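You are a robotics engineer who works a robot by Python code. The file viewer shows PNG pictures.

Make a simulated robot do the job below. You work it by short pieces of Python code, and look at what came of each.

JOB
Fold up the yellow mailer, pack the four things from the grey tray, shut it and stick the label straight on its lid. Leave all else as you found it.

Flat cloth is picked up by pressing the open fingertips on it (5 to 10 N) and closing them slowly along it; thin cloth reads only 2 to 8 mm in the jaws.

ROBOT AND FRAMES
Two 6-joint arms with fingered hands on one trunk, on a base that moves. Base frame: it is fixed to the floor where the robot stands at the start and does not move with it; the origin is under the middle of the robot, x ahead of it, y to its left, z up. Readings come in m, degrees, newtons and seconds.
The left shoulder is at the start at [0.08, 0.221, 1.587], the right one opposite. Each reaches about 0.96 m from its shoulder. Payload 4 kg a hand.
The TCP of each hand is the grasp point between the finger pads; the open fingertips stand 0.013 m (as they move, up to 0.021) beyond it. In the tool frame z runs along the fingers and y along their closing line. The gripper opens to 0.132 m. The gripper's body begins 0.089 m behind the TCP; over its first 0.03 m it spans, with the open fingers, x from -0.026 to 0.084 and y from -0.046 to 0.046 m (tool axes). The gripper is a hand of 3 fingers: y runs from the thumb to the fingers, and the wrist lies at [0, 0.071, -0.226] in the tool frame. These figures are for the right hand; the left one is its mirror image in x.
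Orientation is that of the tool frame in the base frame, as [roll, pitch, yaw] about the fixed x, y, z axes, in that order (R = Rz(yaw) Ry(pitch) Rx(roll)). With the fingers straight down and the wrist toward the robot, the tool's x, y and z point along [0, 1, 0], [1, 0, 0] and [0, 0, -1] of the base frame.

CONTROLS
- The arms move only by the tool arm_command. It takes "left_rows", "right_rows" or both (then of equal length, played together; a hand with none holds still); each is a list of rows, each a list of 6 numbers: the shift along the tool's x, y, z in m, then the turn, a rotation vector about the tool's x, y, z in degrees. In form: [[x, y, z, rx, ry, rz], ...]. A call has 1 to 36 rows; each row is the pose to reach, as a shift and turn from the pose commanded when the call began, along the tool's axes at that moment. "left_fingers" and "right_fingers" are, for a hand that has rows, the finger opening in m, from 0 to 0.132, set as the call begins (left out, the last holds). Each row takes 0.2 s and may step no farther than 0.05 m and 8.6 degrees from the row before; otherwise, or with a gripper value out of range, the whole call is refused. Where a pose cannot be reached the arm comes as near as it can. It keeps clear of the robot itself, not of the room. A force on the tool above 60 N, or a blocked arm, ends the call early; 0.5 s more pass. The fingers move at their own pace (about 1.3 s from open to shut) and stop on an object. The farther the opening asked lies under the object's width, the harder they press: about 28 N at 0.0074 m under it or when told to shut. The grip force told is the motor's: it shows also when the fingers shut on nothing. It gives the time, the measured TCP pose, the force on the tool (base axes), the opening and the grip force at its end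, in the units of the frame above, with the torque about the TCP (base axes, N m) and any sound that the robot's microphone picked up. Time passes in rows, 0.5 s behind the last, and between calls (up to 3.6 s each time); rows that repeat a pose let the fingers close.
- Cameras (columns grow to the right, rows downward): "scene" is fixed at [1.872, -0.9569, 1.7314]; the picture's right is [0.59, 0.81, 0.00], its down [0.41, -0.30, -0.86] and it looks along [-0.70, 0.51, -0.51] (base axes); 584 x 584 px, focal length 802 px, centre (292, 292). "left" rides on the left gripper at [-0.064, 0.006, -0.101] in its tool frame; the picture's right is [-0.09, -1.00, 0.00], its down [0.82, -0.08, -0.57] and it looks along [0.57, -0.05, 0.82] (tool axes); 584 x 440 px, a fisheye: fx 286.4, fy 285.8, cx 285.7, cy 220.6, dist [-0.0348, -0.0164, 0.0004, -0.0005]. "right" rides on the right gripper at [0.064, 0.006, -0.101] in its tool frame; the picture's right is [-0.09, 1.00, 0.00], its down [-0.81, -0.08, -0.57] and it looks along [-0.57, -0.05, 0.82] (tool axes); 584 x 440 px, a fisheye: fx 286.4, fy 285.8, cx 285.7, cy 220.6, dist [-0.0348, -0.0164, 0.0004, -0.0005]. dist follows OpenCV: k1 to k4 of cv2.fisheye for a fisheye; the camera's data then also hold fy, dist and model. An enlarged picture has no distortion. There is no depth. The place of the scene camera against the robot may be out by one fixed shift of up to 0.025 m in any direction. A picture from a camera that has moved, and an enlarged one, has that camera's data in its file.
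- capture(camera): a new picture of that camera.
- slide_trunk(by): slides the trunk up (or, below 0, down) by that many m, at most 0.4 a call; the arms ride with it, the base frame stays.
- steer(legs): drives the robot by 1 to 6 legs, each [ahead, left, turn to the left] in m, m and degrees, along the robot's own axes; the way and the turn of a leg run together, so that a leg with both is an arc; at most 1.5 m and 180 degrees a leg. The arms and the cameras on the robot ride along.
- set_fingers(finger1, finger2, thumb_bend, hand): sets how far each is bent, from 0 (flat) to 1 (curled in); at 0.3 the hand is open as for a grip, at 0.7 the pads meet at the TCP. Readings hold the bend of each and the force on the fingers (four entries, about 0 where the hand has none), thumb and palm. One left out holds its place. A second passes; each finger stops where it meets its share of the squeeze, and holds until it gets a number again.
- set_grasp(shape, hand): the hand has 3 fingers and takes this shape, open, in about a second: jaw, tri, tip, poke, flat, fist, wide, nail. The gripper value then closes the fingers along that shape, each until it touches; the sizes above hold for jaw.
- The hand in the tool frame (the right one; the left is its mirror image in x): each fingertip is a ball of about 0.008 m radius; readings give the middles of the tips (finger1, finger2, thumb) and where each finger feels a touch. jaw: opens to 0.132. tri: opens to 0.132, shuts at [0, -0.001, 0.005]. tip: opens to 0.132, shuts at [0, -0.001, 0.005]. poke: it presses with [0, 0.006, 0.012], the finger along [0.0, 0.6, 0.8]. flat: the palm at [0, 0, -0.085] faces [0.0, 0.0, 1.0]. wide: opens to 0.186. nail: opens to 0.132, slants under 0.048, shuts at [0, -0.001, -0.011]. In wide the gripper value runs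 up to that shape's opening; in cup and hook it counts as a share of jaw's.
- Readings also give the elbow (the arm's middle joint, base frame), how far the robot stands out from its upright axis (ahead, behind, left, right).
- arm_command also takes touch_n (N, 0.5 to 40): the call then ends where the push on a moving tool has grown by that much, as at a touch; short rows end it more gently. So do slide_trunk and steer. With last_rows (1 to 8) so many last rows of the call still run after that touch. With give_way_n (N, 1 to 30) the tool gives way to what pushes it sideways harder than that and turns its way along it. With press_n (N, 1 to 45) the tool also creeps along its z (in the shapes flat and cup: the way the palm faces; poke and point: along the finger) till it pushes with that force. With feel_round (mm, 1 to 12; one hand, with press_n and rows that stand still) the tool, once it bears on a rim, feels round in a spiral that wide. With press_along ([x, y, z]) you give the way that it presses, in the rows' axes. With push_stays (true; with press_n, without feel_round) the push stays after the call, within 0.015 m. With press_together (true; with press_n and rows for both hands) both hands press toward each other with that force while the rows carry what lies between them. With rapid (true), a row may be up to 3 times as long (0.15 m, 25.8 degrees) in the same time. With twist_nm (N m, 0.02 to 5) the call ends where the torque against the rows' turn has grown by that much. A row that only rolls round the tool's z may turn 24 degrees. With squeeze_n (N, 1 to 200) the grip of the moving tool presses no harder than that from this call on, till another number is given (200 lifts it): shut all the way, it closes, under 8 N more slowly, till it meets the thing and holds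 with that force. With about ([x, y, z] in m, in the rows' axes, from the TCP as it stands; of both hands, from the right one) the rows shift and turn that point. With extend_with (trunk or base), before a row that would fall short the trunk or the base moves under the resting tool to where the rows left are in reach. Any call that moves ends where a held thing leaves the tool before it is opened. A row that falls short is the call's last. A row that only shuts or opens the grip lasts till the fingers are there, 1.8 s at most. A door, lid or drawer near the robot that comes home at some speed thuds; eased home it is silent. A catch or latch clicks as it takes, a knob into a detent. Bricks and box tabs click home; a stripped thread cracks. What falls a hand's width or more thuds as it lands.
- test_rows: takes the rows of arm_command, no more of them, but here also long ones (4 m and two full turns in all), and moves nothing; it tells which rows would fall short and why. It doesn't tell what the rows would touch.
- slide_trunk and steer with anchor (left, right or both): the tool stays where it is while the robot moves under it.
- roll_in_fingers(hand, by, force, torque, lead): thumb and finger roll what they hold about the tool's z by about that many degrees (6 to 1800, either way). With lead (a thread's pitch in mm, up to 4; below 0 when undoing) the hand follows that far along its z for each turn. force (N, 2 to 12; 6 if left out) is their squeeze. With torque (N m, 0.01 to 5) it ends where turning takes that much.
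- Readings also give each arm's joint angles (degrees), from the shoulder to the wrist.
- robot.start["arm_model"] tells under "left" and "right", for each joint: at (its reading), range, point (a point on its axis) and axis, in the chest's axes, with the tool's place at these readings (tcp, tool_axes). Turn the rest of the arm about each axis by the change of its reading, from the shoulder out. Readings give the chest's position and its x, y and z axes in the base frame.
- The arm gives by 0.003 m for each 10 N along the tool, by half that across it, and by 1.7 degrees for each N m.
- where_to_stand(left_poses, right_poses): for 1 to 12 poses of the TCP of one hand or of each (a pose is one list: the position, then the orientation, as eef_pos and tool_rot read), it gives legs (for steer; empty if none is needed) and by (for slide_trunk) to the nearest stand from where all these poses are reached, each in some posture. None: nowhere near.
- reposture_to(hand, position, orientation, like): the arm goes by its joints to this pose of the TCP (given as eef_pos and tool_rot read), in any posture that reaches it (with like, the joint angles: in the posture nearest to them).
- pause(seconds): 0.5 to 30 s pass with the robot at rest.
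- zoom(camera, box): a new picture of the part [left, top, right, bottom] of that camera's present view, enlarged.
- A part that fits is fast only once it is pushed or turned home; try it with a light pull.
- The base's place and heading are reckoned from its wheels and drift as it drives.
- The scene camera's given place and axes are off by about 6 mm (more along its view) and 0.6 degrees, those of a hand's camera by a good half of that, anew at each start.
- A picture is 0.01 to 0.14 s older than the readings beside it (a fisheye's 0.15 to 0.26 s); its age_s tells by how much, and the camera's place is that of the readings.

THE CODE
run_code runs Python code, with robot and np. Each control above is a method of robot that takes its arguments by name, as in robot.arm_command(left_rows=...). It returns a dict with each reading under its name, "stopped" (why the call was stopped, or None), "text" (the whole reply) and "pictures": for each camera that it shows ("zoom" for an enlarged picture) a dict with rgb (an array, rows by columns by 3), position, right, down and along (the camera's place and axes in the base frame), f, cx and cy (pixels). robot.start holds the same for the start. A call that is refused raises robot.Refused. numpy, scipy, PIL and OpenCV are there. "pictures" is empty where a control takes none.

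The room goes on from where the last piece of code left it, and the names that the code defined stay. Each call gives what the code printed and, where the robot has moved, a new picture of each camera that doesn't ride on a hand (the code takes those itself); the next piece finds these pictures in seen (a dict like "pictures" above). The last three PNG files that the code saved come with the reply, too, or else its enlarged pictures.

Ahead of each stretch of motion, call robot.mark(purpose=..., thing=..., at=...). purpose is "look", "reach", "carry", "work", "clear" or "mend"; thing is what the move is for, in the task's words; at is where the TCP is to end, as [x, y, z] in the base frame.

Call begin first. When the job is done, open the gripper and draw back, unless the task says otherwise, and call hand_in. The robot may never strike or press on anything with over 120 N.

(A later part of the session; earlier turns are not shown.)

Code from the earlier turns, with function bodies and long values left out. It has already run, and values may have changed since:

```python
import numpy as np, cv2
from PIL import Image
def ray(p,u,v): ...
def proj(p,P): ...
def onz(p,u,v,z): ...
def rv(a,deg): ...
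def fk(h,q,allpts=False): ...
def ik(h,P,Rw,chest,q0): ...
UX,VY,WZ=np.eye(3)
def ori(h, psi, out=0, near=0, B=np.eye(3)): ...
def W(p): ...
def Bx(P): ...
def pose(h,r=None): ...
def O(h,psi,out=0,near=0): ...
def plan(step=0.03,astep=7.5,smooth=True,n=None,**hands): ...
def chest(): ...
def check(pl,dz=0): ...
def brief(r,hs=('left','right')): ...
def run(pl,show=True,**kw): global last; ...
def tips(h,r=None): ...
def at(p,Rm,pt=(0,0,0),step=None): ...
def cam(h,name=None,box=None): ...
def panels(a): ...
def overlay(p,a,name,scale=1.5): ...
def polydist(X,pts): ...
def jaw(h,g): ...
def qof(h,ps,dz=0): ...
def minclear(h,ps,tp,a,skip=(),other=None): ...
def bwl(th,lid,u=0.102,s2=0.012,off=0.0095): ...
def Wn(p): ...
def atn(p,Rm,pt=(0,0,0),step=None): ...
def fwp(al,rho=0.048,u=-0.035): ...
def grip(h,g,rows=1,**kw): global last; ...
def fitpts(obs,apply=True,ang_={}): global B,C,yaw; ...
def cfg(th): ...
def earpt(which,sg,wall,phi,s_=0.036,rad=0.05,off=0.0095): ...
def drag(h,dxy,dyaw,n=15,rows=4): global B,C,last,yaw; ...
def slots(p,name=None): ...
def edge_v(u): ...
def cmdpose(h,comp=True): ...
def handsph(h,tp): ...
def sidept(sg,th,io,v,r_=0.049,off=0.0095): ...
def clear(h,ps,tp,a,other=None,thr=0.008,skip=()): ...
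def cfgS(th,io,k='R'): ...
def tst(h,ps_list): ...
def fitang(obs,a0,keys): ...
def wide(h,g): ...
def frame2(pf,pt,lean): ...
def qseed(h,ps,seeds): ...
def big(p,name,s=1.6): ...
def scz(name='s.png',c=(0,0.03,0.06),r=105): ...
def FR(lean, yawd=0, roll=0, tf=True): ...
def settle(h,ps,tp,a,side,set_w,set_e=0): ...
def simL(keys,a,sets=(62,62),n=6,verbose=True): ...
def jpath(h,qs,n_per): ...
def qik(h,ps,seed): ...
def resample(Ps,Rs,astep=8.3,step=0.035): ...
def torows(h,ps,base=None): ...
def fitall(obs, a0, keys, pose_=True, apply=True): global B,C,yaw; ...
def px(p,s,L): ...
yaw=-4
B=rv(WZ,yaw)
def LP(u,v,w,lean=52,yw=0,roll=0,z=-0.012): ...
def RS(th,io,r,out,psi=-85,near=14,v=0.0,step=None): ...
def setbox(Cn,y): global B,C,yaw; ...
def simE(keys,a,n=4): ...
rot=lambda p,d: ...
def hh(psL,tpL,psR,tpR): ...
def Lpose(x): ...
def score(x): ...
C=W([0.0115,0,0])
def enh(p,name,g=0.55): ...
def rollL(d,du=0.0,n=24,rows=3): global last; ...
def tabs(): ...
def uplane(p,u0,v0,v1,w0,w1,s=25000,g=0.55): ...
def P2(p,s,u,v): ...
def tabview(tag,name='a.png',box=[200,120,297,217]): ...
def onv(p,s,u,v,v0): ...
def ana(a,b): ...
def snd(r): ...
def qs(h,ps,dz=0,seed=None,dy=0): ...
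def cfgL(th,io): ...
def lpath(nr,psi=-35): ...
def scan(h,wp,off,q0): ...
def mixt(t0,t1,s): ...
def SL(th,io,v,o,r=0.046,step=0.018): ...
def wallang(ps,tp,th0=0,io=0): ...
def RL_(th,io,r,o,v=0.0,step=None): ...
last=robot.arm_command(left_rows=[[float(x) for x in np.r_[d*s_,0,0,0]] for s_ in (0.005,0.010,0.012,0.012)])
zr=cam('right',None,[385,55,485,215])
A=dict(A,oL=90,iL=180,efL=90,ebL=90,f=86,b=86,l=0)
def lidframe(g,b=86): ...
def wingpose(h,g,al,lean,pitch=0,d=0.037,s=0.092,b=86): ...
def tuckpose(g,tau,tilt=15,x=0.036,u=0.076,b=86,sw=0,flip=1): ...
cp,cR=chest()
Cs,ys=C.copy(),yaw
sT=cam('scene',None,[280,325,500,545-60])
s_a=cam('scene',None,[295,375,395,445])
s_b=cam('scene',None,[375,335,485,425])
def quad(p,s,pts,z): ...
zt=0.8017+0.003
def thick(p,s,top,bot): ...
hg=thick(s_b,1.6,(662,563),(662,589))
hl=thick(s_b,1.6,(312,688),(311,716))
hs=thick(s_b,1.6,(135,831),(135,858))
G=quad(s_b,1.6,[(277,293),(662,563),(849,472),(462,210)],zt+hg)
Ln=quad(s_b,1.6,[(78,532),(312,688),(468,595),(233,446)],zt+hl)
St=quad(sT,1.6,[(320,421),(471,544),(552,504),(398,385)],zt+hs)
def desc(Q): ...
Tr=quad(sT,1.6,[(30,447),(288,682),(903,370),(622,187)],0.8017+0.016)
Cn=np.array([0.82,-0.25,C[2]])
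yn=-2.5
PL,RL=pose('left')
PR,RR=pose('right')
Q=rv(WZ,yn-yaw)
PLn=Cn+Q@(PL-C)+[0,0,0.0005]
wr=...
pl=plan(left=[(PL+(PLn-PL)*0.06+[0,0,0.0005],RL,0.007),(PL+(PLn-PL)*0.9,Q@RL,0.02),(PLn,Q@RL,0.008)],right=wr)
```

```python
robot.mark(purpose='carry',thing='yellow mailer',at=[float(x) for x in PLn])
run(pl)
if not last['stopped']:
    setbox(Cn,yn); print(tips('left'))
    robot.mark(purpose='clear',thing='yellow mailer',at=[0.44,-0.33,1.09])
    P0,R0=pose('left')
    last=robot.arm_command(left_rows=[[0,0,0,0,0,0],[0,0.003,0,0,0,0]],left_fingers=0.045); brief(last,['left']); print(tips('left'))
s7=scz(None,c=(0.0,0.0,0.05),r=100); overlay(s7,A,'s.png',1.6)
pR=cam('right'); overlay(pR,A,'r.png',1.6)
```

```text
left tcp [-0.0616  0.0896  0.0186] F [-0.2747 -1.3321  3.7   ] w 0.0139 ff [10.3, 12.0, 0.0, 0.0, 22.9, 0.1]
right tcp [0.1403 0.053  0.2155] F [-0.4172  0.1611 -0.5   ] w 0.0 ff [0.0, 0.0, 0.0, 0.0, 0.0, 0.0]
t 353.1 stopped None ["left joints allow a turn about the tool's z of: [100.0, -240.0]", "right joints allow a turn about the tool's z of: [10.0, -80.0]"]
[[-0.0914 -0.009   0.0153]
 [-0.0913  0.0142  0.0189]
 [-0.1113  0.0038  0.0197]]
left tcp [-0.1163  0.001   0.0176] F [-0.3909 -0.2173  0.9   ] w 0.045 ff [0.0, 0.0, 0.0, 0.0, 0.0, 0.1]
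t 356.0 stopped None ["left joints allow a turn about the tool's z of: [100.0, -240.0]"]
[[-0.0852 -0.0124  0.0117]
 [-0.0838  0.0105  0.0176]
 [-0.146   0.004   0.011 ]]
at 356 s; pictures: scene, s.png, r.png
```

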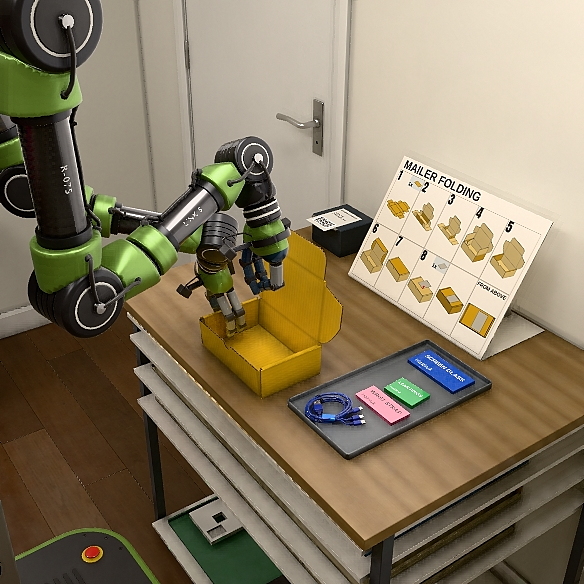

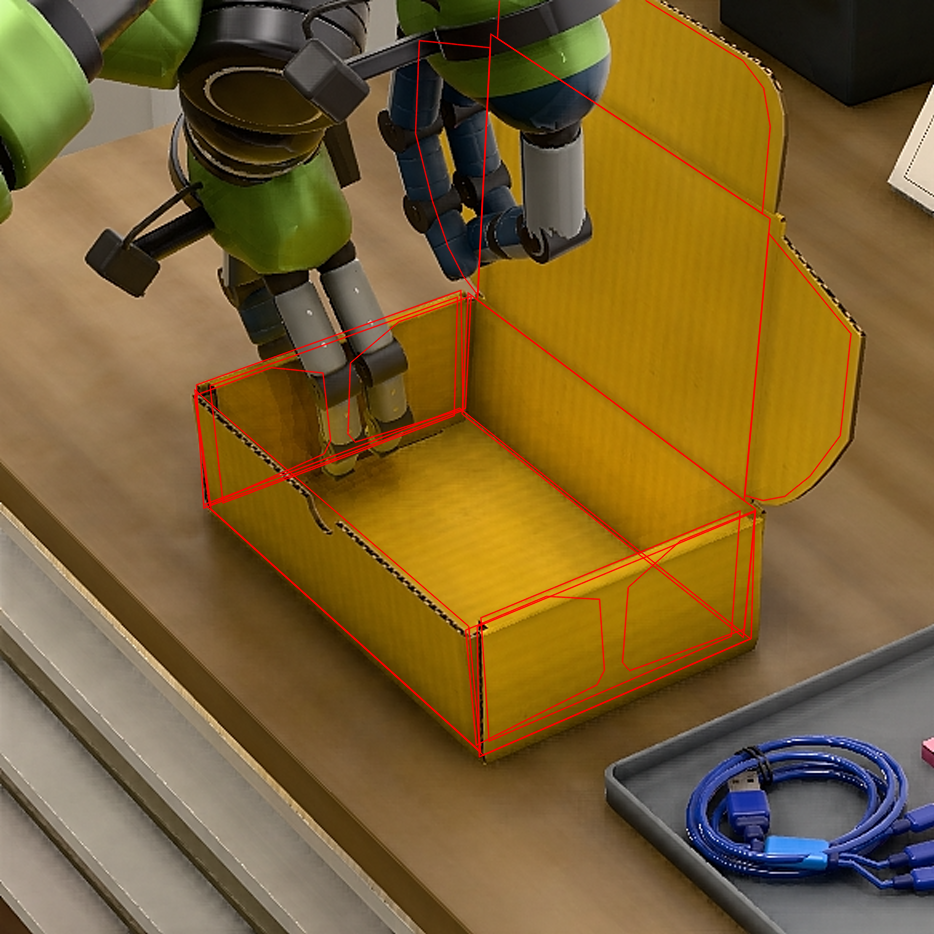

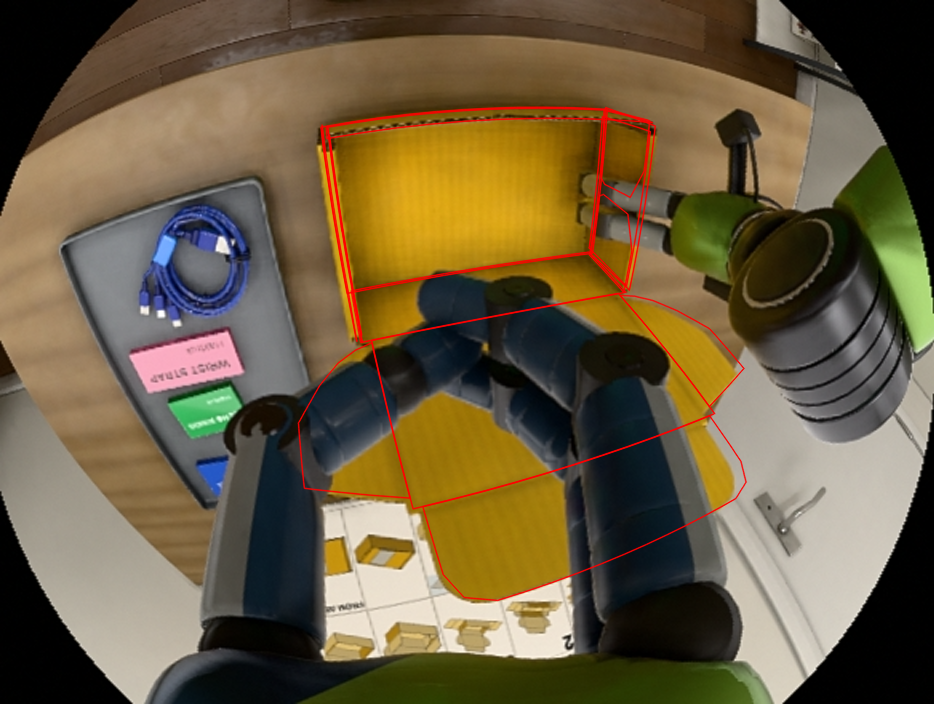

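```python
obs=px(s7,1.6,[(485,764,None,(0.110,-0.0685,-0.002)),(755,646,None,(0.110,0.0685,-0.002)),(205,506,None,(-0.109,-0.0685,-0.002)),(468,417,None,(-0.1015,0.0663,0))])+px(pR,1.6,[(589,256,None,(-0.1015,0.0663,0)),(351,294,None,(0.1015,0.0663,0))])
fitall(obs,A,[])
P0,R0=pose('left')
wl=[(P0+B@np.array([0,0,0.03]),R0,0.02),(P0+B@np.array([-0.004,-0.003,0.085]),R0),(np.array([0.58,-0.29,1.0]),ori('left',-62,6,12)),(np.array([0.41,-0.31,1.07]),ori('left',-48,4,16))]
pl=plan(left=wl,step=0.04); check(pl); print([clear('left',ps,last['left_fingertips'],A,thr=0.006) for ps in pl['left']])
run(pl)
if not last['stopped']:
    robot.mark(purpose='reach',thing='lens rings in the grey tray',at=[1.09,-0.305,0.91])
    last=robot.steer(legs=[[-0.006,-0.19,0]]); brief(last); print(last['robot x, y, heading'],last['stands out'])
    if not last['stopped']:
        last=robot.slide_trunk(by=-0.11); brief(last); print(pose('right')[0],pose('left')[0],last['chest position'])
pR=cam('right'); big(pR,'r.png',1.6)
```

```text
shift [0.0017 0.0002 0.    ] turn -0.1 C [ 0.8217 -0.2499  0.8037] yaw -2.6 {} [-0.7 -0.7  0.8 -1.  -0.   2.4  0.9  0.1 -3.5 -1.7  1.6 -2.2]
left rows 12 err 0.0 min margin (11, array([  15.,  -21.,    0.,  136.,  -16.,  -68., -142.])) end [  15.  -21.    0.  136.  -16.  -68. -142.]
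every row is in reach
left fingertips at the last pose, as now bent (base frame): [[0.425, -0.337, 1.058], [0.441, -0.32, 1.065], [0.387, -0.288, 1.071]]
['', '', '', '', '', '', '', '', '', '', '', '']
left tcp [-0.4081 -0.0785  0.2653] F [0.7855 0.336  0.4   ] w 0.0443 ff [0.0, 0.0, 0.0, 0.0, 0.0, 0.1]
t 359.6 stopped None ["left joints allow a turn about the tool's z of: [10.0, -60.0]"]
left tcp [-0.2199 -0.0799  0.2643] F [-0.0682  1.4985  0.2   ] w 0.0443 ff [0.1, 0.0, 0.0, 0.0, 0.1, 0.0]
right tcp [ 0.2696 -0.0439  0.2147] F [-0.4178  0.3814 -0.3   ] w 0.0 ff [0.1, 0.0, 0.0, 0.0, 0.1, 0.0]
t 362.0 stopped None []
[0.9058, -0.7317, 88.5] [0.453, 0.29, 0.388, 0.303]
left tcp [-0.2186 -0.0799  0.1548] F [-0.3224  0.4858  0.1   ] w 0.0443 ff [0.1, 0.1, 0.0, 0.0, 0.0, 0.0]
right tcp [ 0.2669 -0.0454  0.1048] F [0.8809 0.4405 0.1   ] w 0.0 ff [0.0, 0.0, 0.0, 0.0, 0.1, 0.0]
t 364.0 stopped None []
[ 1.0863 -0.3073  0.9085] [ 0.5997 -0.3197  0.9585] [0.9083, -0.7309, 1.4228]
at 364 s; pictures: scene, r.png
```

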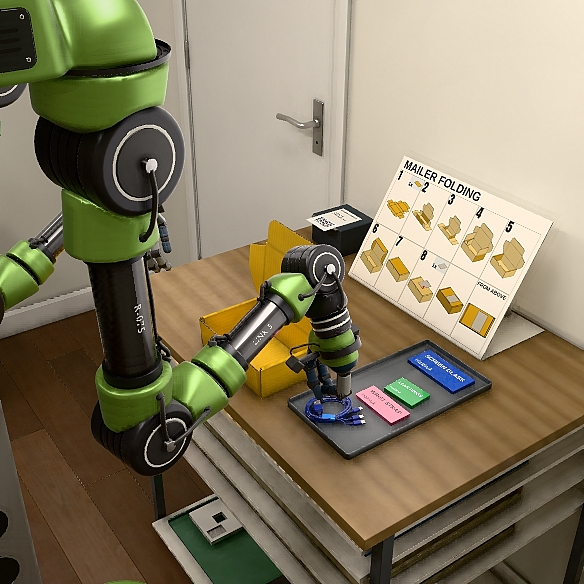

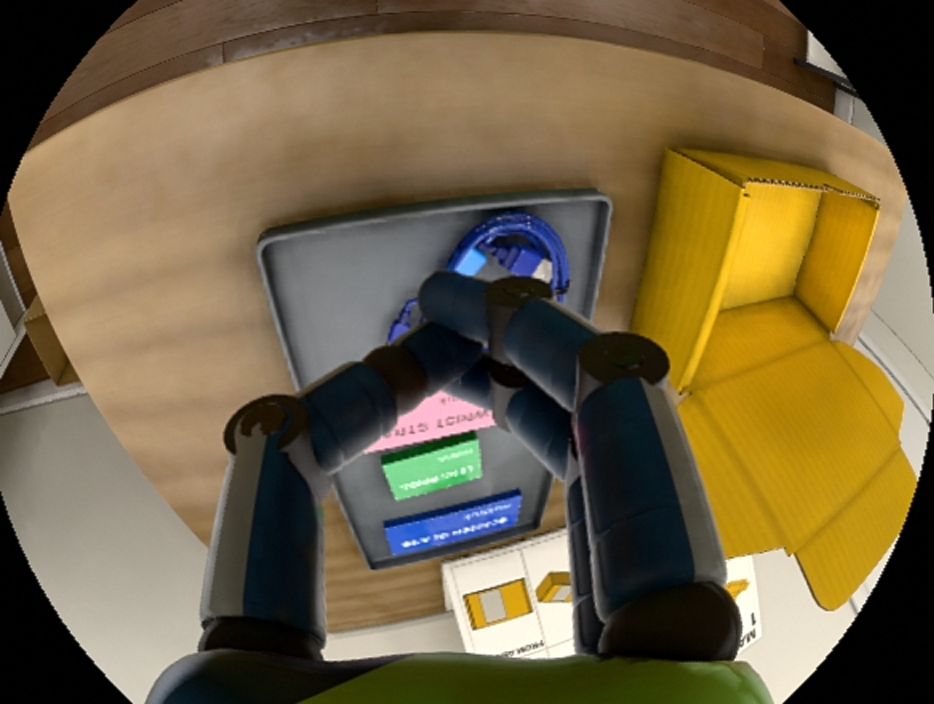

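```python
RG=lambda yw,psi,out=0,near=0: rv(WZ,yw)@ori('right',psi,out,near)
wr=[(np.array([1.088,-0.20,0.895]),RG(0,-89,7,3)),(np.array([1.090,-0.107,0.862]),RG(1.2,-90))]
pl=plan(right=wr,step=0.03); check(pl)
robot.mark(purpose='reach',thing='lens rings in the grey tray',at=[1.090,-0.105,0.817])
run(pl,right_fingers=0.086); print(pose('right')[0],last['right_fingertips'])
pR=cam('right'); big(pR,'r.png',2)
def drawq(p,Qs,name,s=2):
    im=cv2.resize(p['rgb'],None,fx=s,fy=s,interpolation=cv2.INTER_CUBIC)
    for Q in Qs:
        for i in range(len(Q)):
            seg=Q[i]+np.linspace(0,1,12)[:,None]*(Q[(i+1)%len(Q)]-Q[i]); uv=(proj(p,seg)+0.5)*s-0.5
            cv2.polylines(im,[np.round(np.clip(uv,-5000,5000)*8).astype(np.int32)],False,(255,0,0),1,cv2.LINE_AA,3)
    Image.fromarray(im).save(name)
drawq(pR,[G,Ln,St,Tr],'r.png')
```

```text
right rows 7 err 0.0 min margin (6, array([ -11.,   -0.,    0.,  112.,  -29., -109.,  -90.])) end [-13.  30.   0.  61. -40. -97. -83.]
every row is in reach
right fingertips at the last pose, as now bent (base frame): [[1.093, -0.119, 0.86], [1.092, -0.095, 0.86], [1.092, -0.107, 0.863]]
right tcp [0.2623 0.1546 0.0578] F [-0.5177  0.3769  0.5   ] w 0.0846 ff [0.0, 0.0, 0.0, 0.0, 0.0, 0.0]
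t 365.9 stopped None ["right joints allow a turn about the tool's z of: [40.0, -80.0]"]
[ 1.0908 -0.1073  0.8615] [[0.012, 0.0514, 0.0057], [-0.0128, 0.0506, 0.0045], [-0.0008, -0.0524, 0.0041]]
at 366 s; pictures: scene, r.png
```

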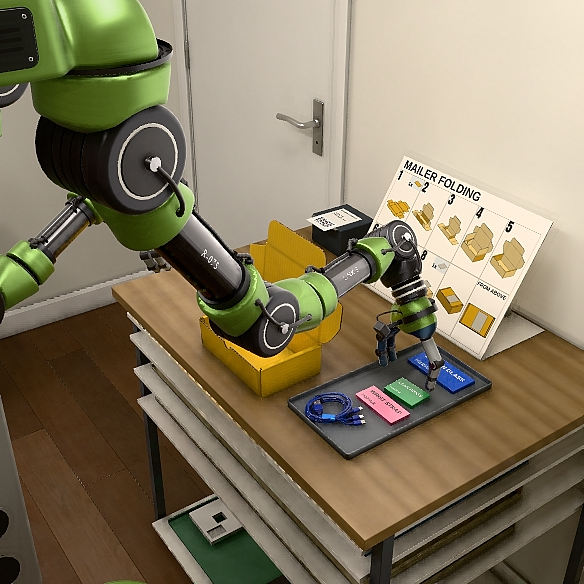

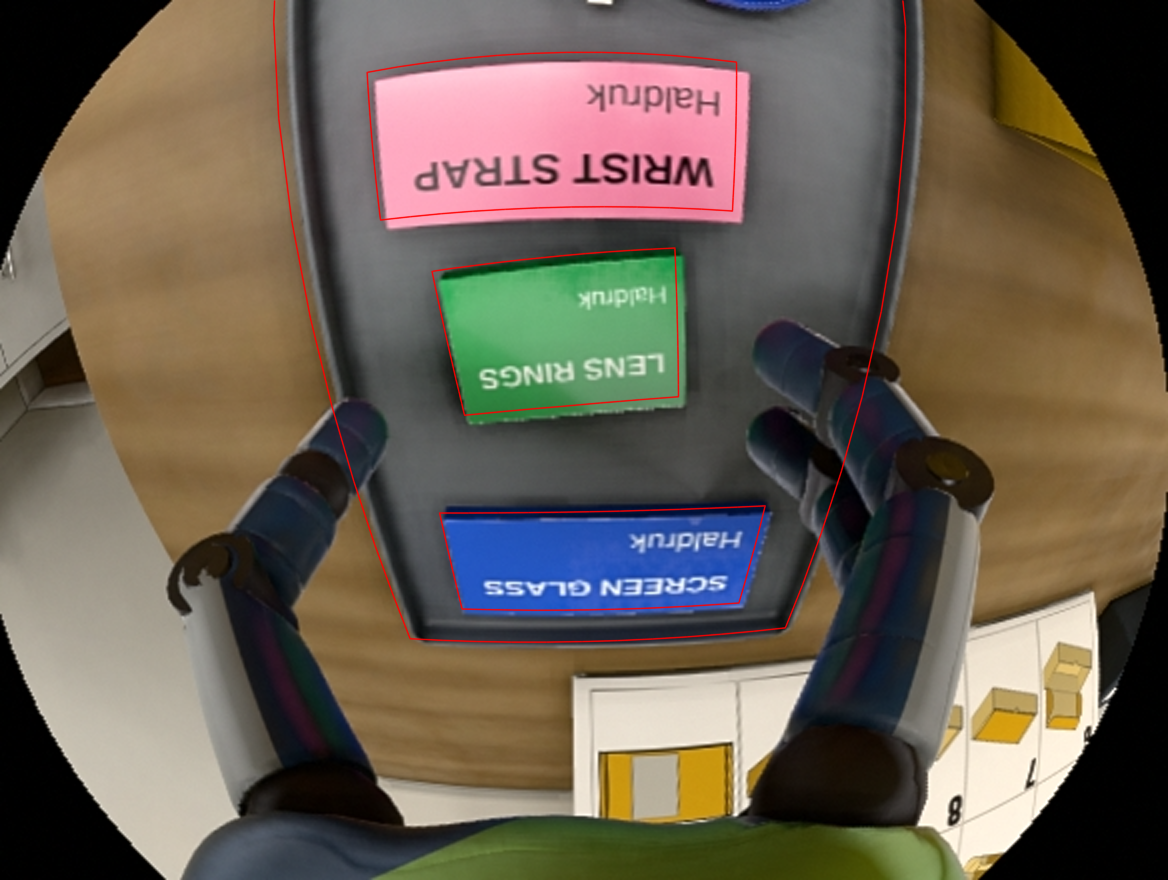

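```python
for z in (0.809,0.812,0.815):
    Ln2=quad(pR,2,[(683,259),(441,281),(469,424),(685,408)],z); St2=quad(pR,2,[(750,71),(375,81),(388,228),(742,222)],z); G2=quad(pR,2,[(772,513),(444,519),(465,613),(746,607)],z)
    print(z,desc(Ln2),desc(St2),desc(G2))
Ln2=quad(pR,2,[(683,259),(441,281),(469,424),(685,408)],0.812); St2=quad(pR,2,[(750,71),(375,81),(388,228),(742,222)],0.812); G2=quad(pR,2,[(772,513),(444,519),(465,613),(746,607)],0.812)
print('rim',np.round(quad(pR,2,[(300,230),(345,390),(420,635),(600,640),(790,628),(905,250)],0.818),3))
print(last['right_elbow'])
```

```text
0.809 (array([ 1.088 , -0.0994,  0.809 ]), np.float64(0.0725), np.float64(0.0517), np.float64(0.8)) (array([ 1.0848, -0.1636,  0.809 ]), np.float64(0.1038), np.float64(0.0463), np.float64(-3.3)) (array([1.0792, 0.0033, 0.809 ]), np.float64(0.1301), np.float64(0.0596), np.float64(-3.6))
0.812 (array([ 1.0879, -0.1008,  0.812 ]), np.float64(0.0712), np.float64(0.0507), np.float64(0.8)) (array([ 1.0847, -0.1638,  0.812 ]), np.float64(0.1018), np.float64(0.0454), np.float64(-3.3)) (array([ 1.0792, -0.    ,  0.812 ]), np.float64(0.1276), np.float64(0.0585), np.float64(-3.6))
0.815 (array([ 1.0878, -0.1022,  0.815 ]), np.float64(0.0698), np.float64(0.0497), np.float64(0.8)) (array([ 1.0847, -0.164 ,  0.815 ]), np.float64(0.0999), np.float64(0.0445), np.float64(-3.3)) (array([ 1.0793, -0.0034,  0.815 ]), np.float64(0.1252), np.float64(0.0574), np.float64(-3.6))
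rim [[ 1.162 -0.15   0.818]
 [ 1.161 -0.095  0.818]
 [ 1.168  0.035  0.818]
 [ 1.085  0.041  0.818]
 [ 0.993  0.047  0.818]
 [ 0.982 -0.133  0.818]]
[1.0894, -0.4498, 1.1113]
at 366 s; pictures: none, as the robot has not moved
```

```python
def armclear(h,pl_,a=None):
    a=a or A; cp_,cR_=chest(); q=last[h+'_joint angles']; out=[]
    for P,Rm in pl_:
        q,e,mg=ik(h,P,Rm,(cp_,cR_),q); pts=fk(h,q,True)[2]; el=cp_+cR_@pts[3]; wr_=P+Rm@np.array([0,0.071,-0.226])
        X=np.array([Bx(el+(wr_-el)*s_) for s_ in np.linspace(0,1,12)]); r_=np.linspace(0.065,0.05,12)
        out.append(int(1000*min((polydist(X,pts_)-r_).min() for pts_ in panels(a).values())))
    return out
def descend(h,P,Rm,z0,z1,tn=2.5):
    global last
    pl=plan(**{h:[(np.r_[P[:2],z0+0.014],Rm,0.022),(np.r_[P[:2],z0],Rm,0.012)]}); run(pl,show=False)
    if last['stopped']: brief(last,[h]); return
    P0,R0=pose(h); zs=np.arange(z0-0.003,z1-1e-6,-0.003)
    last=robot.arm_command(**{h+'_rows':torows(h,[(np.r_[P[:2],z],Rm) for z in zs],(np.r_[P[:2],z0],Rm))},touch_n=tn); brief(last,[h]); print(pose(h)[0])
Rl=RG(0.8,-90); Pl=np.array([1.0879,-0.1012,0])
descend('right',Pl,Rl,0.8235,0.8145)
P0,R0=pose('right'); print([np.round(P0+R0@t,4) for t in last['right_fingertips']])
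pR=cam('right'); drawq(pR,[Ln2],'r.png')
```

```text
right tcp [0.2598 0.1618 0.0148] F [-0.1044  0.0954  0.5   ] w 0.0849 ff [0.0, 0.0, 0.0, 0.0, 0.0, 0.0]
t 368.9 stopped stopped in row 3 (right hand): the force on the tool changed by as much as was asked; the commanded pose now lies on the row's line, as far along as the tool got ["right joints allow a turn about the tool's z of: [40.0, -80.0]", "stopped in row 3 (right hand): the force on the tool changed by as much as was asked; the commanded pose now lies on the row's line, as far along as the tool got"]
[ 1.0886 -0.1     0.8185]
[array([ 1.037 , -0.1132,  0.8135]), array([ 1.0378, -0.0879,  0.8142]), array([ 1.141 , -0.0985,  0.8141])]
at 369 s; pictures: scene, r.png
```

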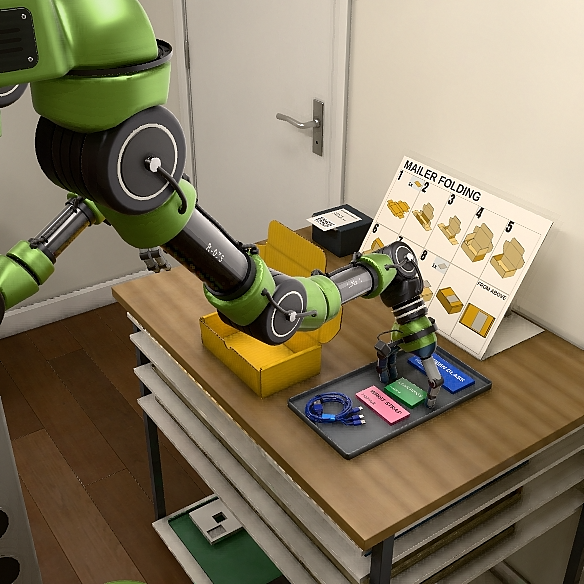

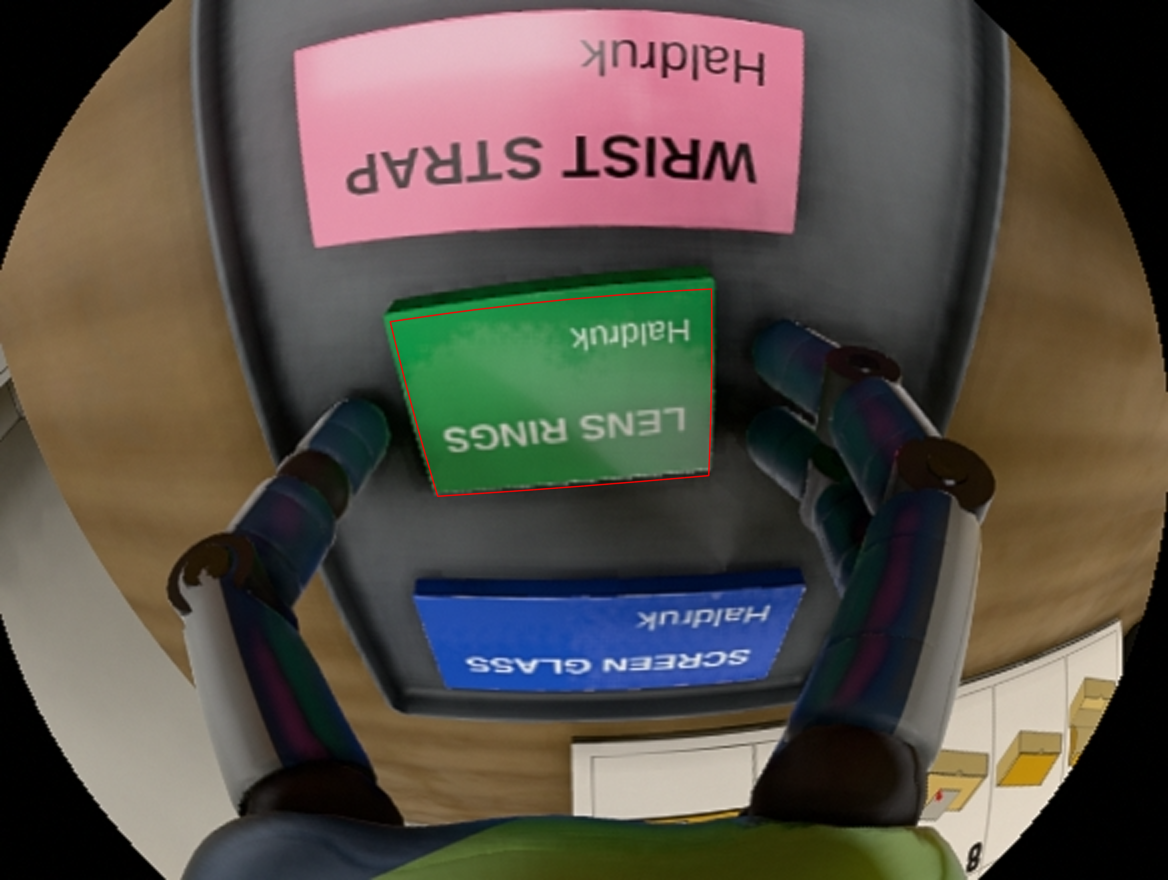

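```python
setbox(C+np.array([-0.0025,0.0035,0]),yaw)
last=robot.arm_command(right_rows=[[0,0,0,0,0,0]],right_fingers=0.055,squeeze_n=12); brief(last,['right']); print(last['right_fingertips'],last['right_finger_force'],last.get('right_touch'))
P0,R0=pose('right'); TRg=last['right_fingertips']
wr=[(P0+[0,0,0.012],R0,0.008),(P0+[0,-0.012,0.05],R0,0.022),(np.array([1.04,-0.225,0.905]),RG(-1,-90,4,3)),(np.array([0.93,-0.262,0.915]),RG(-2,-90,5,3)),at([0.002,-0.004,0.088],O('right',-90,2,3),step=0.025)]
pl=plan(right=wr,step=0.04); check(pl); print(armclear('right',pl['right'])); print([clear('right',ps,TRg,A,thr=0.015) for ps in pl['right']])
```

```text
right tcp [0.2624 0.1587 0.015 ] F [-1.0761 -0.5495  2.6   ] w 0.0641 ff [6.7, 6.1, 0.1, 0.0, 10.4, 0.1]
t 370.1 stopped None ["right joints allow a turn about the tool's z of: [40.0, -80.0]"]
[[0.0122, 0.0415, 0.0057], [-0.0117, 0.0424, 0.0055], [-0.0002, -0.04, 0.0037]] 11.7 [[0.0115, 0.0378, 0.0076], [-0.0125, 0.0362, 0.0068], [0.0003, -0.0339, 0.0049]]
right rows 15 err 0.0 min margin (-9, array([ -42.,   21.,    0.,   83.,  -34., -124.,  -61.])) end [ -44.   27.    0.   72.  -33. -121.  -55.]
right hand would fall short: row 8, 9, 10, 11, 12, 13, 14, 15 (row 8: joint 5 at its end (1 is at the shoulder); short by 0.021 m and 0.0 degrees; the last pose is in reach with the trunk moved by 0.05 m; with extend_with the robot looks for a place from which the rows are in reach)
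right fingertips at the last pose, as now bent (base frame): [[0.779, -0.261, 0.887], [0.78, -0.238, 0.888], [0.862, -0.253, 0.886]]
[57, 64, 72, 76, 73, 75, 83, 83, 85, 90, 90, 88, 85, 78, 69]
['f1T/table:9 f2T/table:9 thT/table:11', '', '', '', '', '', '', '', '', '', '', '', '', '', '']
at 370 s; pictures: scene
```

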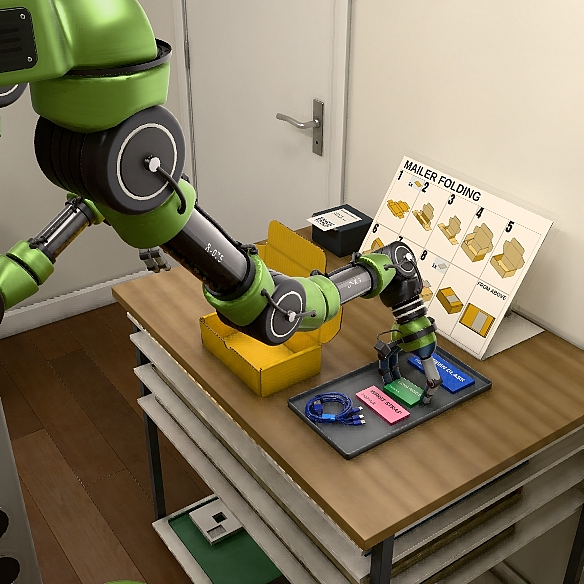

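```python
wr=[(P0+[0,0,0.012],R0,0.008),(P0+[0,-0.012,0.045],RG(0.8,-90,2,3),0.022),(np.array([1.04,-0.225,0.90]),RG(-1,-90,8,10)),(np.array([0.93,-0.258,0.91]),RG(-2,-90,12,12)),at([0.004,-0.003,0.085],O('right',-90,9,9),step=0.025)]
pl=plan(right=wr,step=0.04); check(pl); print(armclear('right',pl['right'])); print([clear('right',ps,TRg,A,thr=0.015) for ps in pl['right']])
for w_,o in ((0.06,(6,6)),(0.04,(3,3)),(0.022,(0.5,0.5)),(0.013,(0,0))):
    ps=at([0,0,w_],O('right',-90,*o)); print(w_,np.round(ik('right',*ps,chest(),last['right_joint angles'])[0]),clear('right',ps,TRg,A,thr=0.02))
```

```text
right rows 14 err 0.0 min margin (-2, array([ -41.,   15.,    0.,   92.,  -32., -117.,  -58.])) end [ -44.   20.    0.   82.  -31. -116.  -53.]
right hand would fall short: row 11, 12, 13, 14 (row 11: joint 5 at its end (1 is at the shoulder); short by 0.018 m and 1.0 degrees; the last pose is in reach with the trunk moved by 0.05 m; with extend_with the robot looks for a place from which the rows are in reach)
right fingertips at the last pose, as now bent (base frame): [[0.781, -0.261, 0.888], [0.782, -0.237, 0.891], [0.863, -0.251, 0.878]]
[57, 66, 76, 80, 84, 99, 107, 109, 113, 113, 110, 106, 99, 89]
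['f1T/table:9 f2T/table:9 thT/table:11', '', '', '', '', '', '', '', '', '', '', '', '', '']
0.06 [ -44.   24.    0.   72.  -30. -115.  -51.] 
0.04 [ -44.   27.    0.   63.  -30. -114.  -50.] 
0.022 [ -44.   31.    0.   54.  -29. -112.  -49.] f1T/base:8 f2T/base:8 thT/base:9 f1T/table:10 f2T/table:10 thT/table:11 f1d/base:16
0.013 [ -44.   32.    0.   50.  -29. -110.  -48.] f1T/base:-1 f2T/base:-1 f1T/table:1 thT/base:1 f2T/table:1 thT/table:3 f1d/base:7
at 370 s; pictures: scene
```

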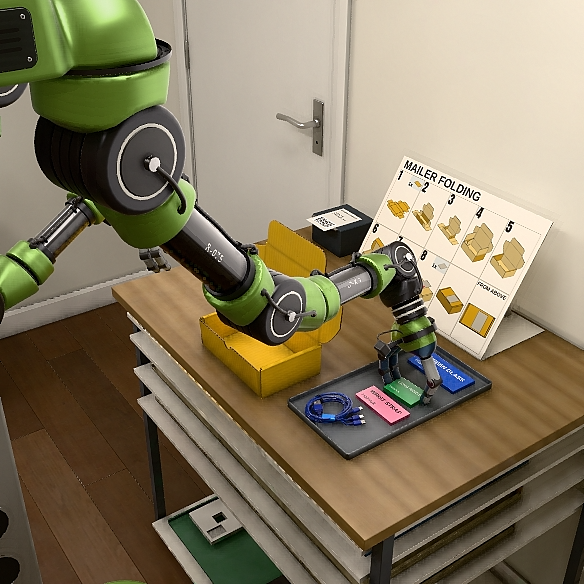

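```python
wr=[(P0+[0,0,0.012],R0,0.008),(P0+[0,-0.012,0.045],RG(0.8,-90,2,3),0.022),(np.array([1.04,-0.225,0.90]),RG(-1,-83,6,8)),(np.array([0.93,-0.258,0.91]),RG(-2,-76,9,10)),at([0.003,-0.003,0.08],O('right',-74,7,8),step=0.025)]
pl=plan(right=wr,step=0.04); check(pl); print([clear('right',ps,TRg,A,thr=0.012) for ps in pl['right']][1:])
robot.mark(purpose='carry',thing='lens rings',at=[float(x) for x in W([0,0,0.0135])])
run(pl); print(last['right_fingertips'])
pR=cam('right'); overlay(pR,A,'r.png',2)
```

```text
right rows 14 err 0.0 min margin (4, array([ -40.,   11.,    0.,   97.,  -38., -111.,  -73.])) end [ -46.   19.    0.   82.  -37. -109.  -66.]
every row is in reach
right fingertips at the last pose, as now bent (base frame): [[0.785, -0.272, 0.879], [0.779, -0.249, 0.883], [0.861, -0.24, 0.876]]
['', '', '', '', '', '', '', '', '', '', '', '', '']
right tcp [ 0.0188 -0.0068  0.0863] F [ 0.4269 -0.5812 -0.9   ] w 0.0541 ff [0.0, 0.1, 0.1, 0.1, 0.0, 0.0]
t 373.5 stopped stopped in row 14 (right hand): the held thing left the tool; the commanded pose is now the measured one ["right joints allow a turn about the tool's z of: [0.0, -100.0]", 'stopped in row 14 (right hand): the held thing left the tool; the commanded pose is now the measured one']
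[[0.0112, 0.034, 0.0045], [-0.0121, 0.0348, 0.0046], [0.0, -0.0369, 0.0042]]
at 374 s; pictures: scene, r.png
```

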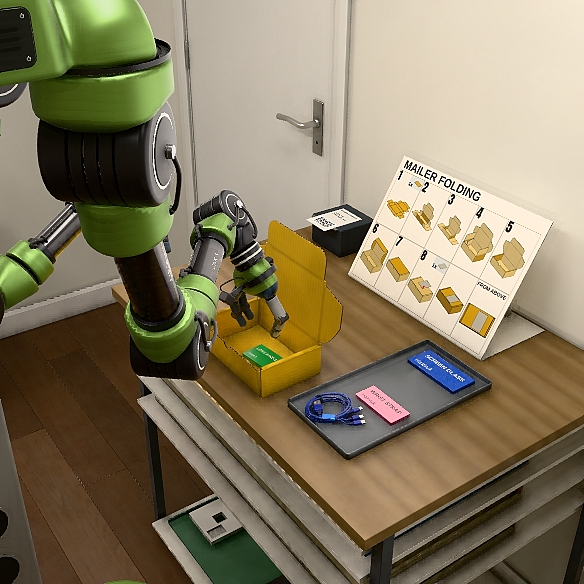

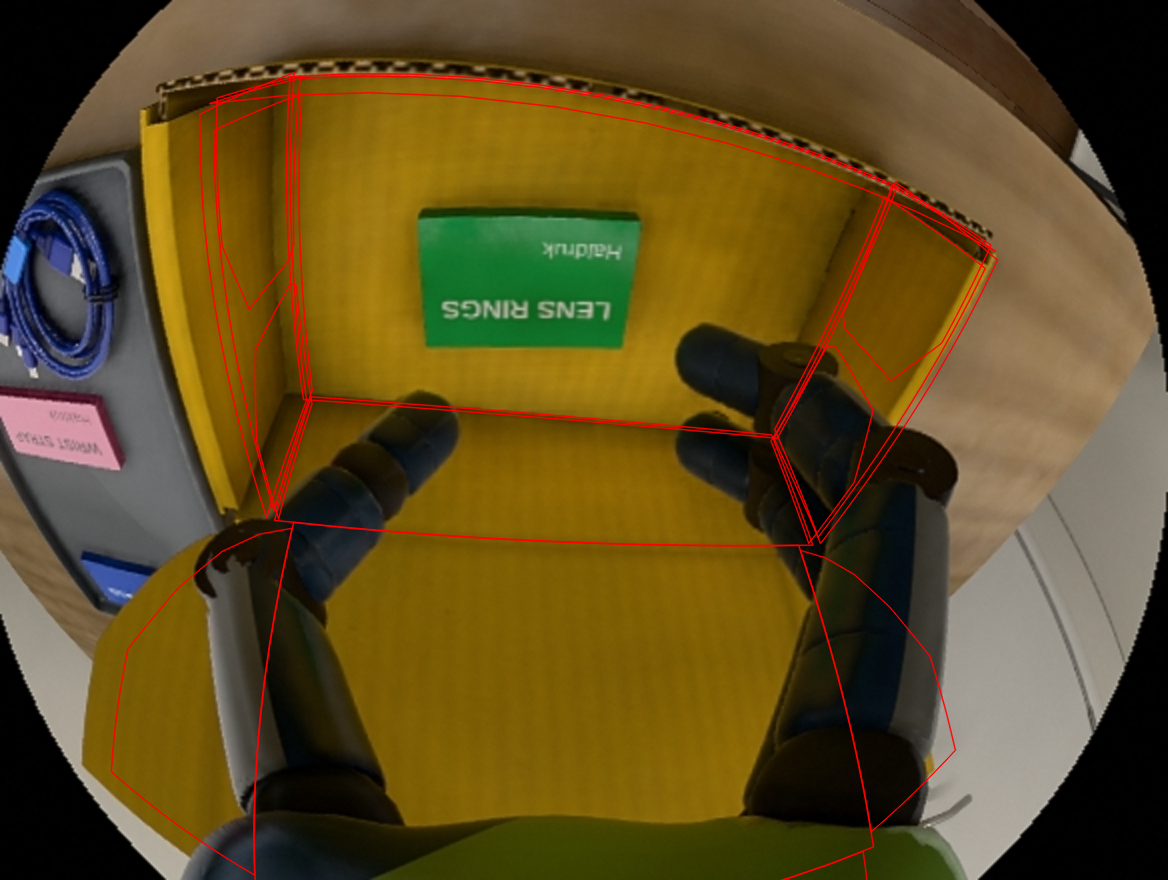

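```python
pR=cam('right'); print(pR.get('age_s')); overlay(pR,A,'r.png',2)
s7=scz(None,c=(0.0,0.0,0.05),r=100); overlay(s7,A,'s.png',1.6); print(last['text'][-700:])
```

```text
0.216
[0.54, 0.54, 0.53]
right_finger forces: [0.0, 0.1, 0.1, 0.1, 0.0, 0.0]
right_fingertips: [[0.0112, 0.034, 0.0045], [-0.0121, 0.0348, 0.0046], [0.0, -0.0369, 0.0042]]
right_joint angles: [-45.2, 17.0, 0.0, 86.5, -37.8, -110.9, -68.0]
right_elbow: [1.028, -0.552, 1.0749]
right joints allow a turn about the tool's z of: [0.0, -100.0]
trunk travel left (down, up): [-0.675, 0.165]
robot x, y, heading: [0.9057, -0.7316, 88.5]
stands out: [0.499, 0.29, 0.388, 0.322]
chest position: [0.9074, -0.731, 1.423]
chest axes: [[0.0278, 0.9996, -0.0012], [-0.9996, 0.0278, -0.0004], [-0.0003, 0.0012, 1.0]]
stopped in row 14 (right hand): the held thing left the tool; the commanded pose is now the measured one
at 374 s; pictures: r.png, s.png
```

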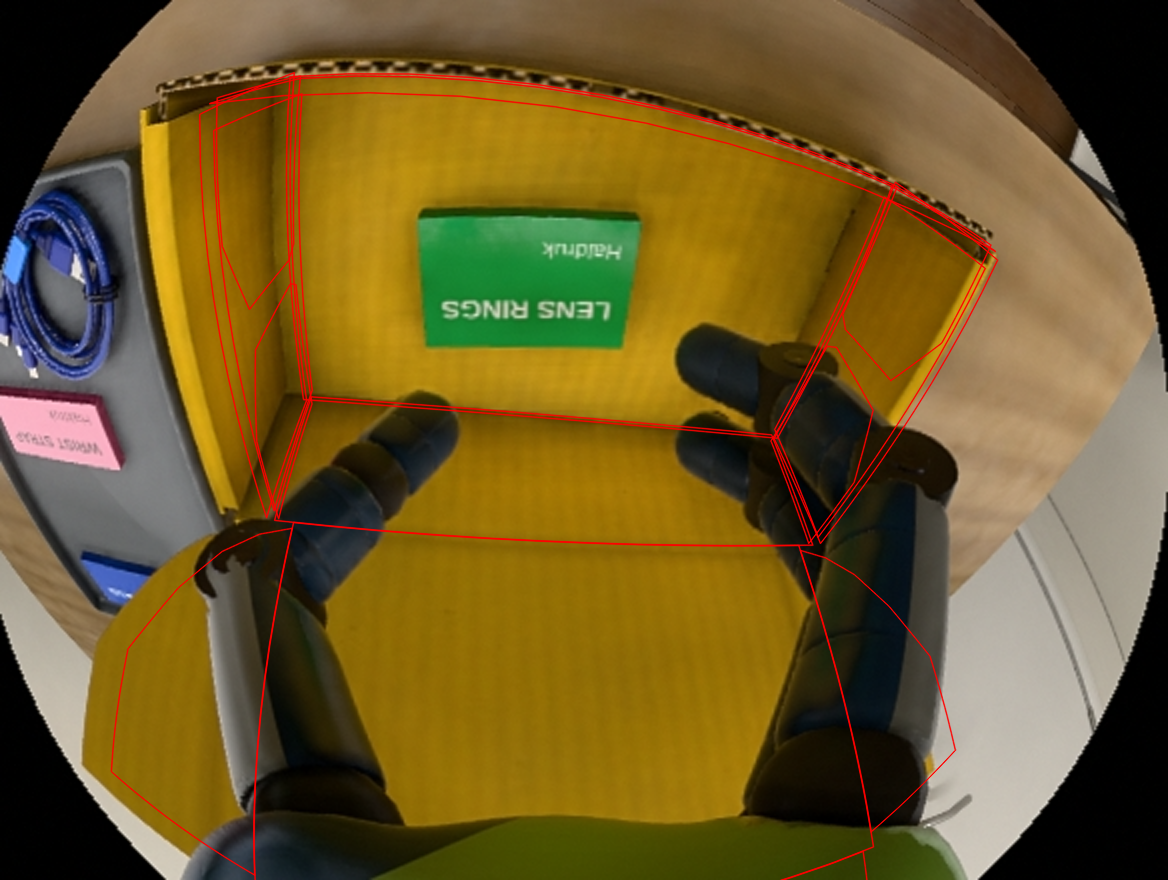

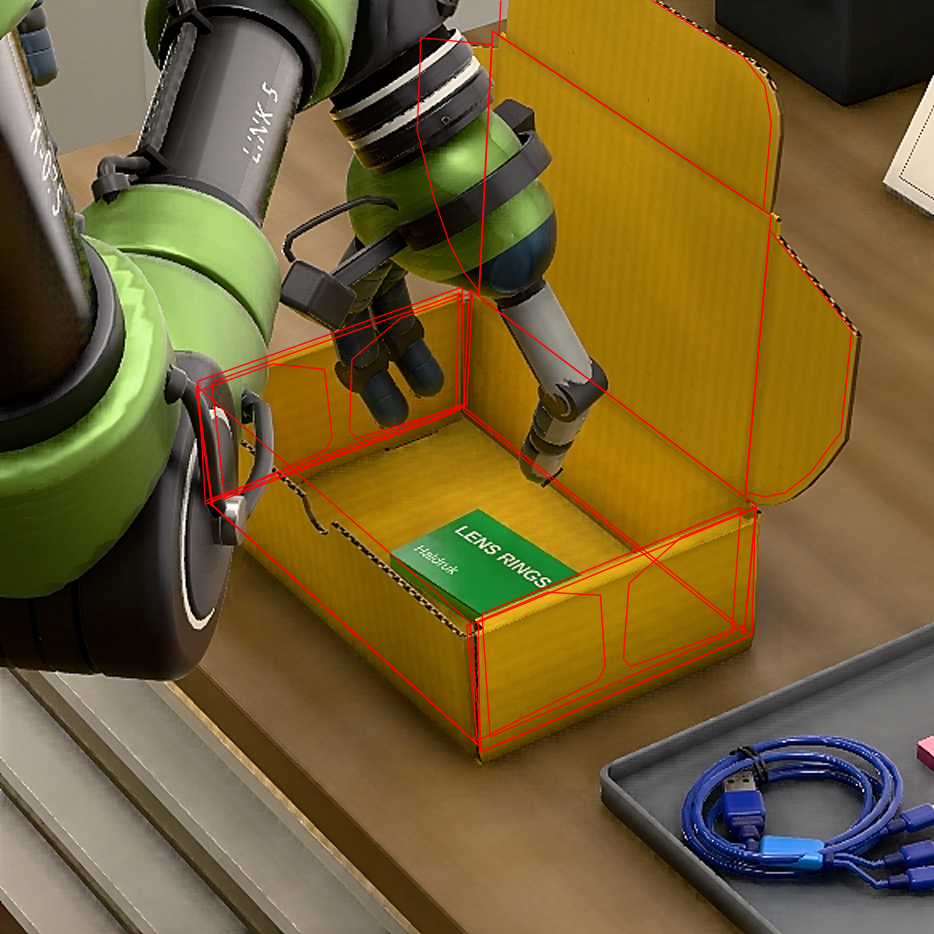

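```python
Lb=quad(s7,1.6,[(393,549),(478,508),(578,566)],C[2]+0.0075); print([Bx(p_) for p_ in Lb])
q0=[-10,20,0,80,0,-60,-165]
for x,yw in ((1.102,-3.3),(1.102,-7),(1.085,-3.3)):
    for z in (0.82,0.87):
        print(x,yw,z,np.round(ik('right',np.array([x,-0.165,z]),RG(yw,0),chest(),q0)[0]))
for yw in (-3.6,-7): print('glass',np.round(ik('right',np.array([1.079,0,0.818]),RG(yw,0),chest(),q0)[0]),np.round(ik('right',np.array([1.079,0,0.86]),RG(yw,0),chest(),q0)[0]))
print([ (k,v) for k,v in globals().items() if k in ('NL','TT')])
```

```text
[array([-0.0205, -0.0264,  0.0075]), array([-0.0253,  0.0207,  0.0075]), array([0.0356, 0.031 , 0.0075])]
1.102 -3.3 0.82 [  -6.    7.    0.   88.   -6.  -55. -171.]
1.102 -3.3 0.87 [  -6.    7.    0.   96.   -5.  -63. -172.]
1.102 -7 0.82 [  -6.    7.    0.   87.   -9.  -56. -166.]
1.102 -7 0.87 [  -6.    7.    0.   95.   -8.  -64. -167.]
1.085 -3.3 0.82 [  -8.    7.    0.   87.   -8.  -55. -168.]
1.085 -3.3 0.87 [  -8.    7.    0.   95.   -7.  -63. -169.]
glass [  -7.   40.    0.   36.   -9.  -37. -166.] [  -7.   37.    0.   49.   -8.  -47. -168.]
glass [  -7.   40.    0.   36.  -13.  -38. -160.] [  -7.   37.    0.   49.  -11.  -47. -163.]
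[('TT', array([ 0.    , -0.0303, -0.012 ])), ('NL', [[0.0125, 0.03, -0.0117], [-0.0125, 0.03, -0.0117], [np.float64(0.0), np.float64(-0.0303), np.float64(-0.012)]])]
at 374 s; pictures: none, as the robot has not moved
```

```python
robot.mark(purpose='reach',thing='wrist strap in the grey tray',at=[1.102,-0.165,0.805])
print(clear('right',pose('right'),jaw('right',0.132),A,thr=0.012))
last=robot.set_grasp(shape='nail',hand='right'); brief(last,['right'])
Rs=RG(-6,0)
wr=[(np.array([0.90,-0.26,0.925]),RG(-3,-58,8,9)),(np.array([1.03,-0.225,0.91]),RG(-5,-22,3,4)),(np.array([1.101,-0.166,0.85]),Rs,0.028)]
pl=plan(right=wr,step=0.04); check(pl); print(armclear('right',pl['right'])); print([clear('right',ps,jaw('right',max(0.055,0.132-0.012*i)),A,thr=0.015) for i,ps in enumerate(pl['right'])])
```

```text
thT/iR:11
right tcp [ 0.0185 -0.0063  0.0865] F [-0.7855 -0.336   0.    ] w 0.1312 ff [0.0, 0.0, 0.0, 0.0, 0.0, 0.0]
t 374.4 stopped None []
right rows 11 err 0.0 min margin (4, array([  -6.,    7.,    0.,   93.,   -8.,  -61., -168.])) end [  -6.    7.    0.   93.   -8.  -61. -168.]
every row is in reach
right fingertips at the last pose, as now bent (base frame): [[1.105, -0.239, 0.843], [1.081, -0.235, 0.843], [1.108, -0.094, 0.844]]
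[126, 140, 140, 138, 135, 136, 138, 140, 139, 129, 119]
['', '', '', '', '', '', '', '', '', '', '']
at 374 s; pictures: scene
```

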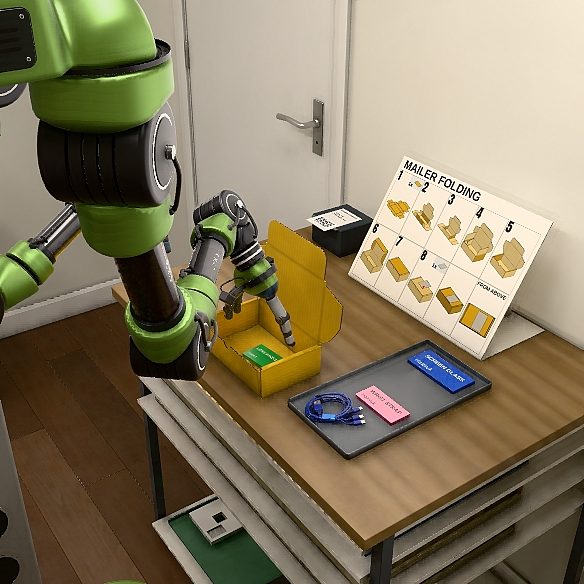

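```python
run(pl,right_fingers=0.056,squeeze_n=200); print(pose('right')[0],last['right_fingertips'],last['right_bend'])
pR=cam('right'); drawq(pR,[St2,G2],'r.png'); sz=cam('scene',None,[350,345,440,435]); big(sz,'s.png',1.5)
```

```text
right tcp [0.2768 0.0954 0.0456] F [ 0.8763  0.5404 -0.9   ] w 0.0558 ff [0.0, 0.1, 0.0, 0.0, 0.0, 0.0]
t 377.8 stopped None ["right joints allow a turn about the tool's z of: [110.0, 0.0]"]
[ 1.1001 -0.1636  0.8493] [[0.0123, 0.0358, -0.0048], [-0.0125, 0.0364, -0.0055], [0.0001, -0.0367, -0.0068]] [0.55, 0.55, 0.48]
at 378 s; pictures: scene, r.png, s.png
```

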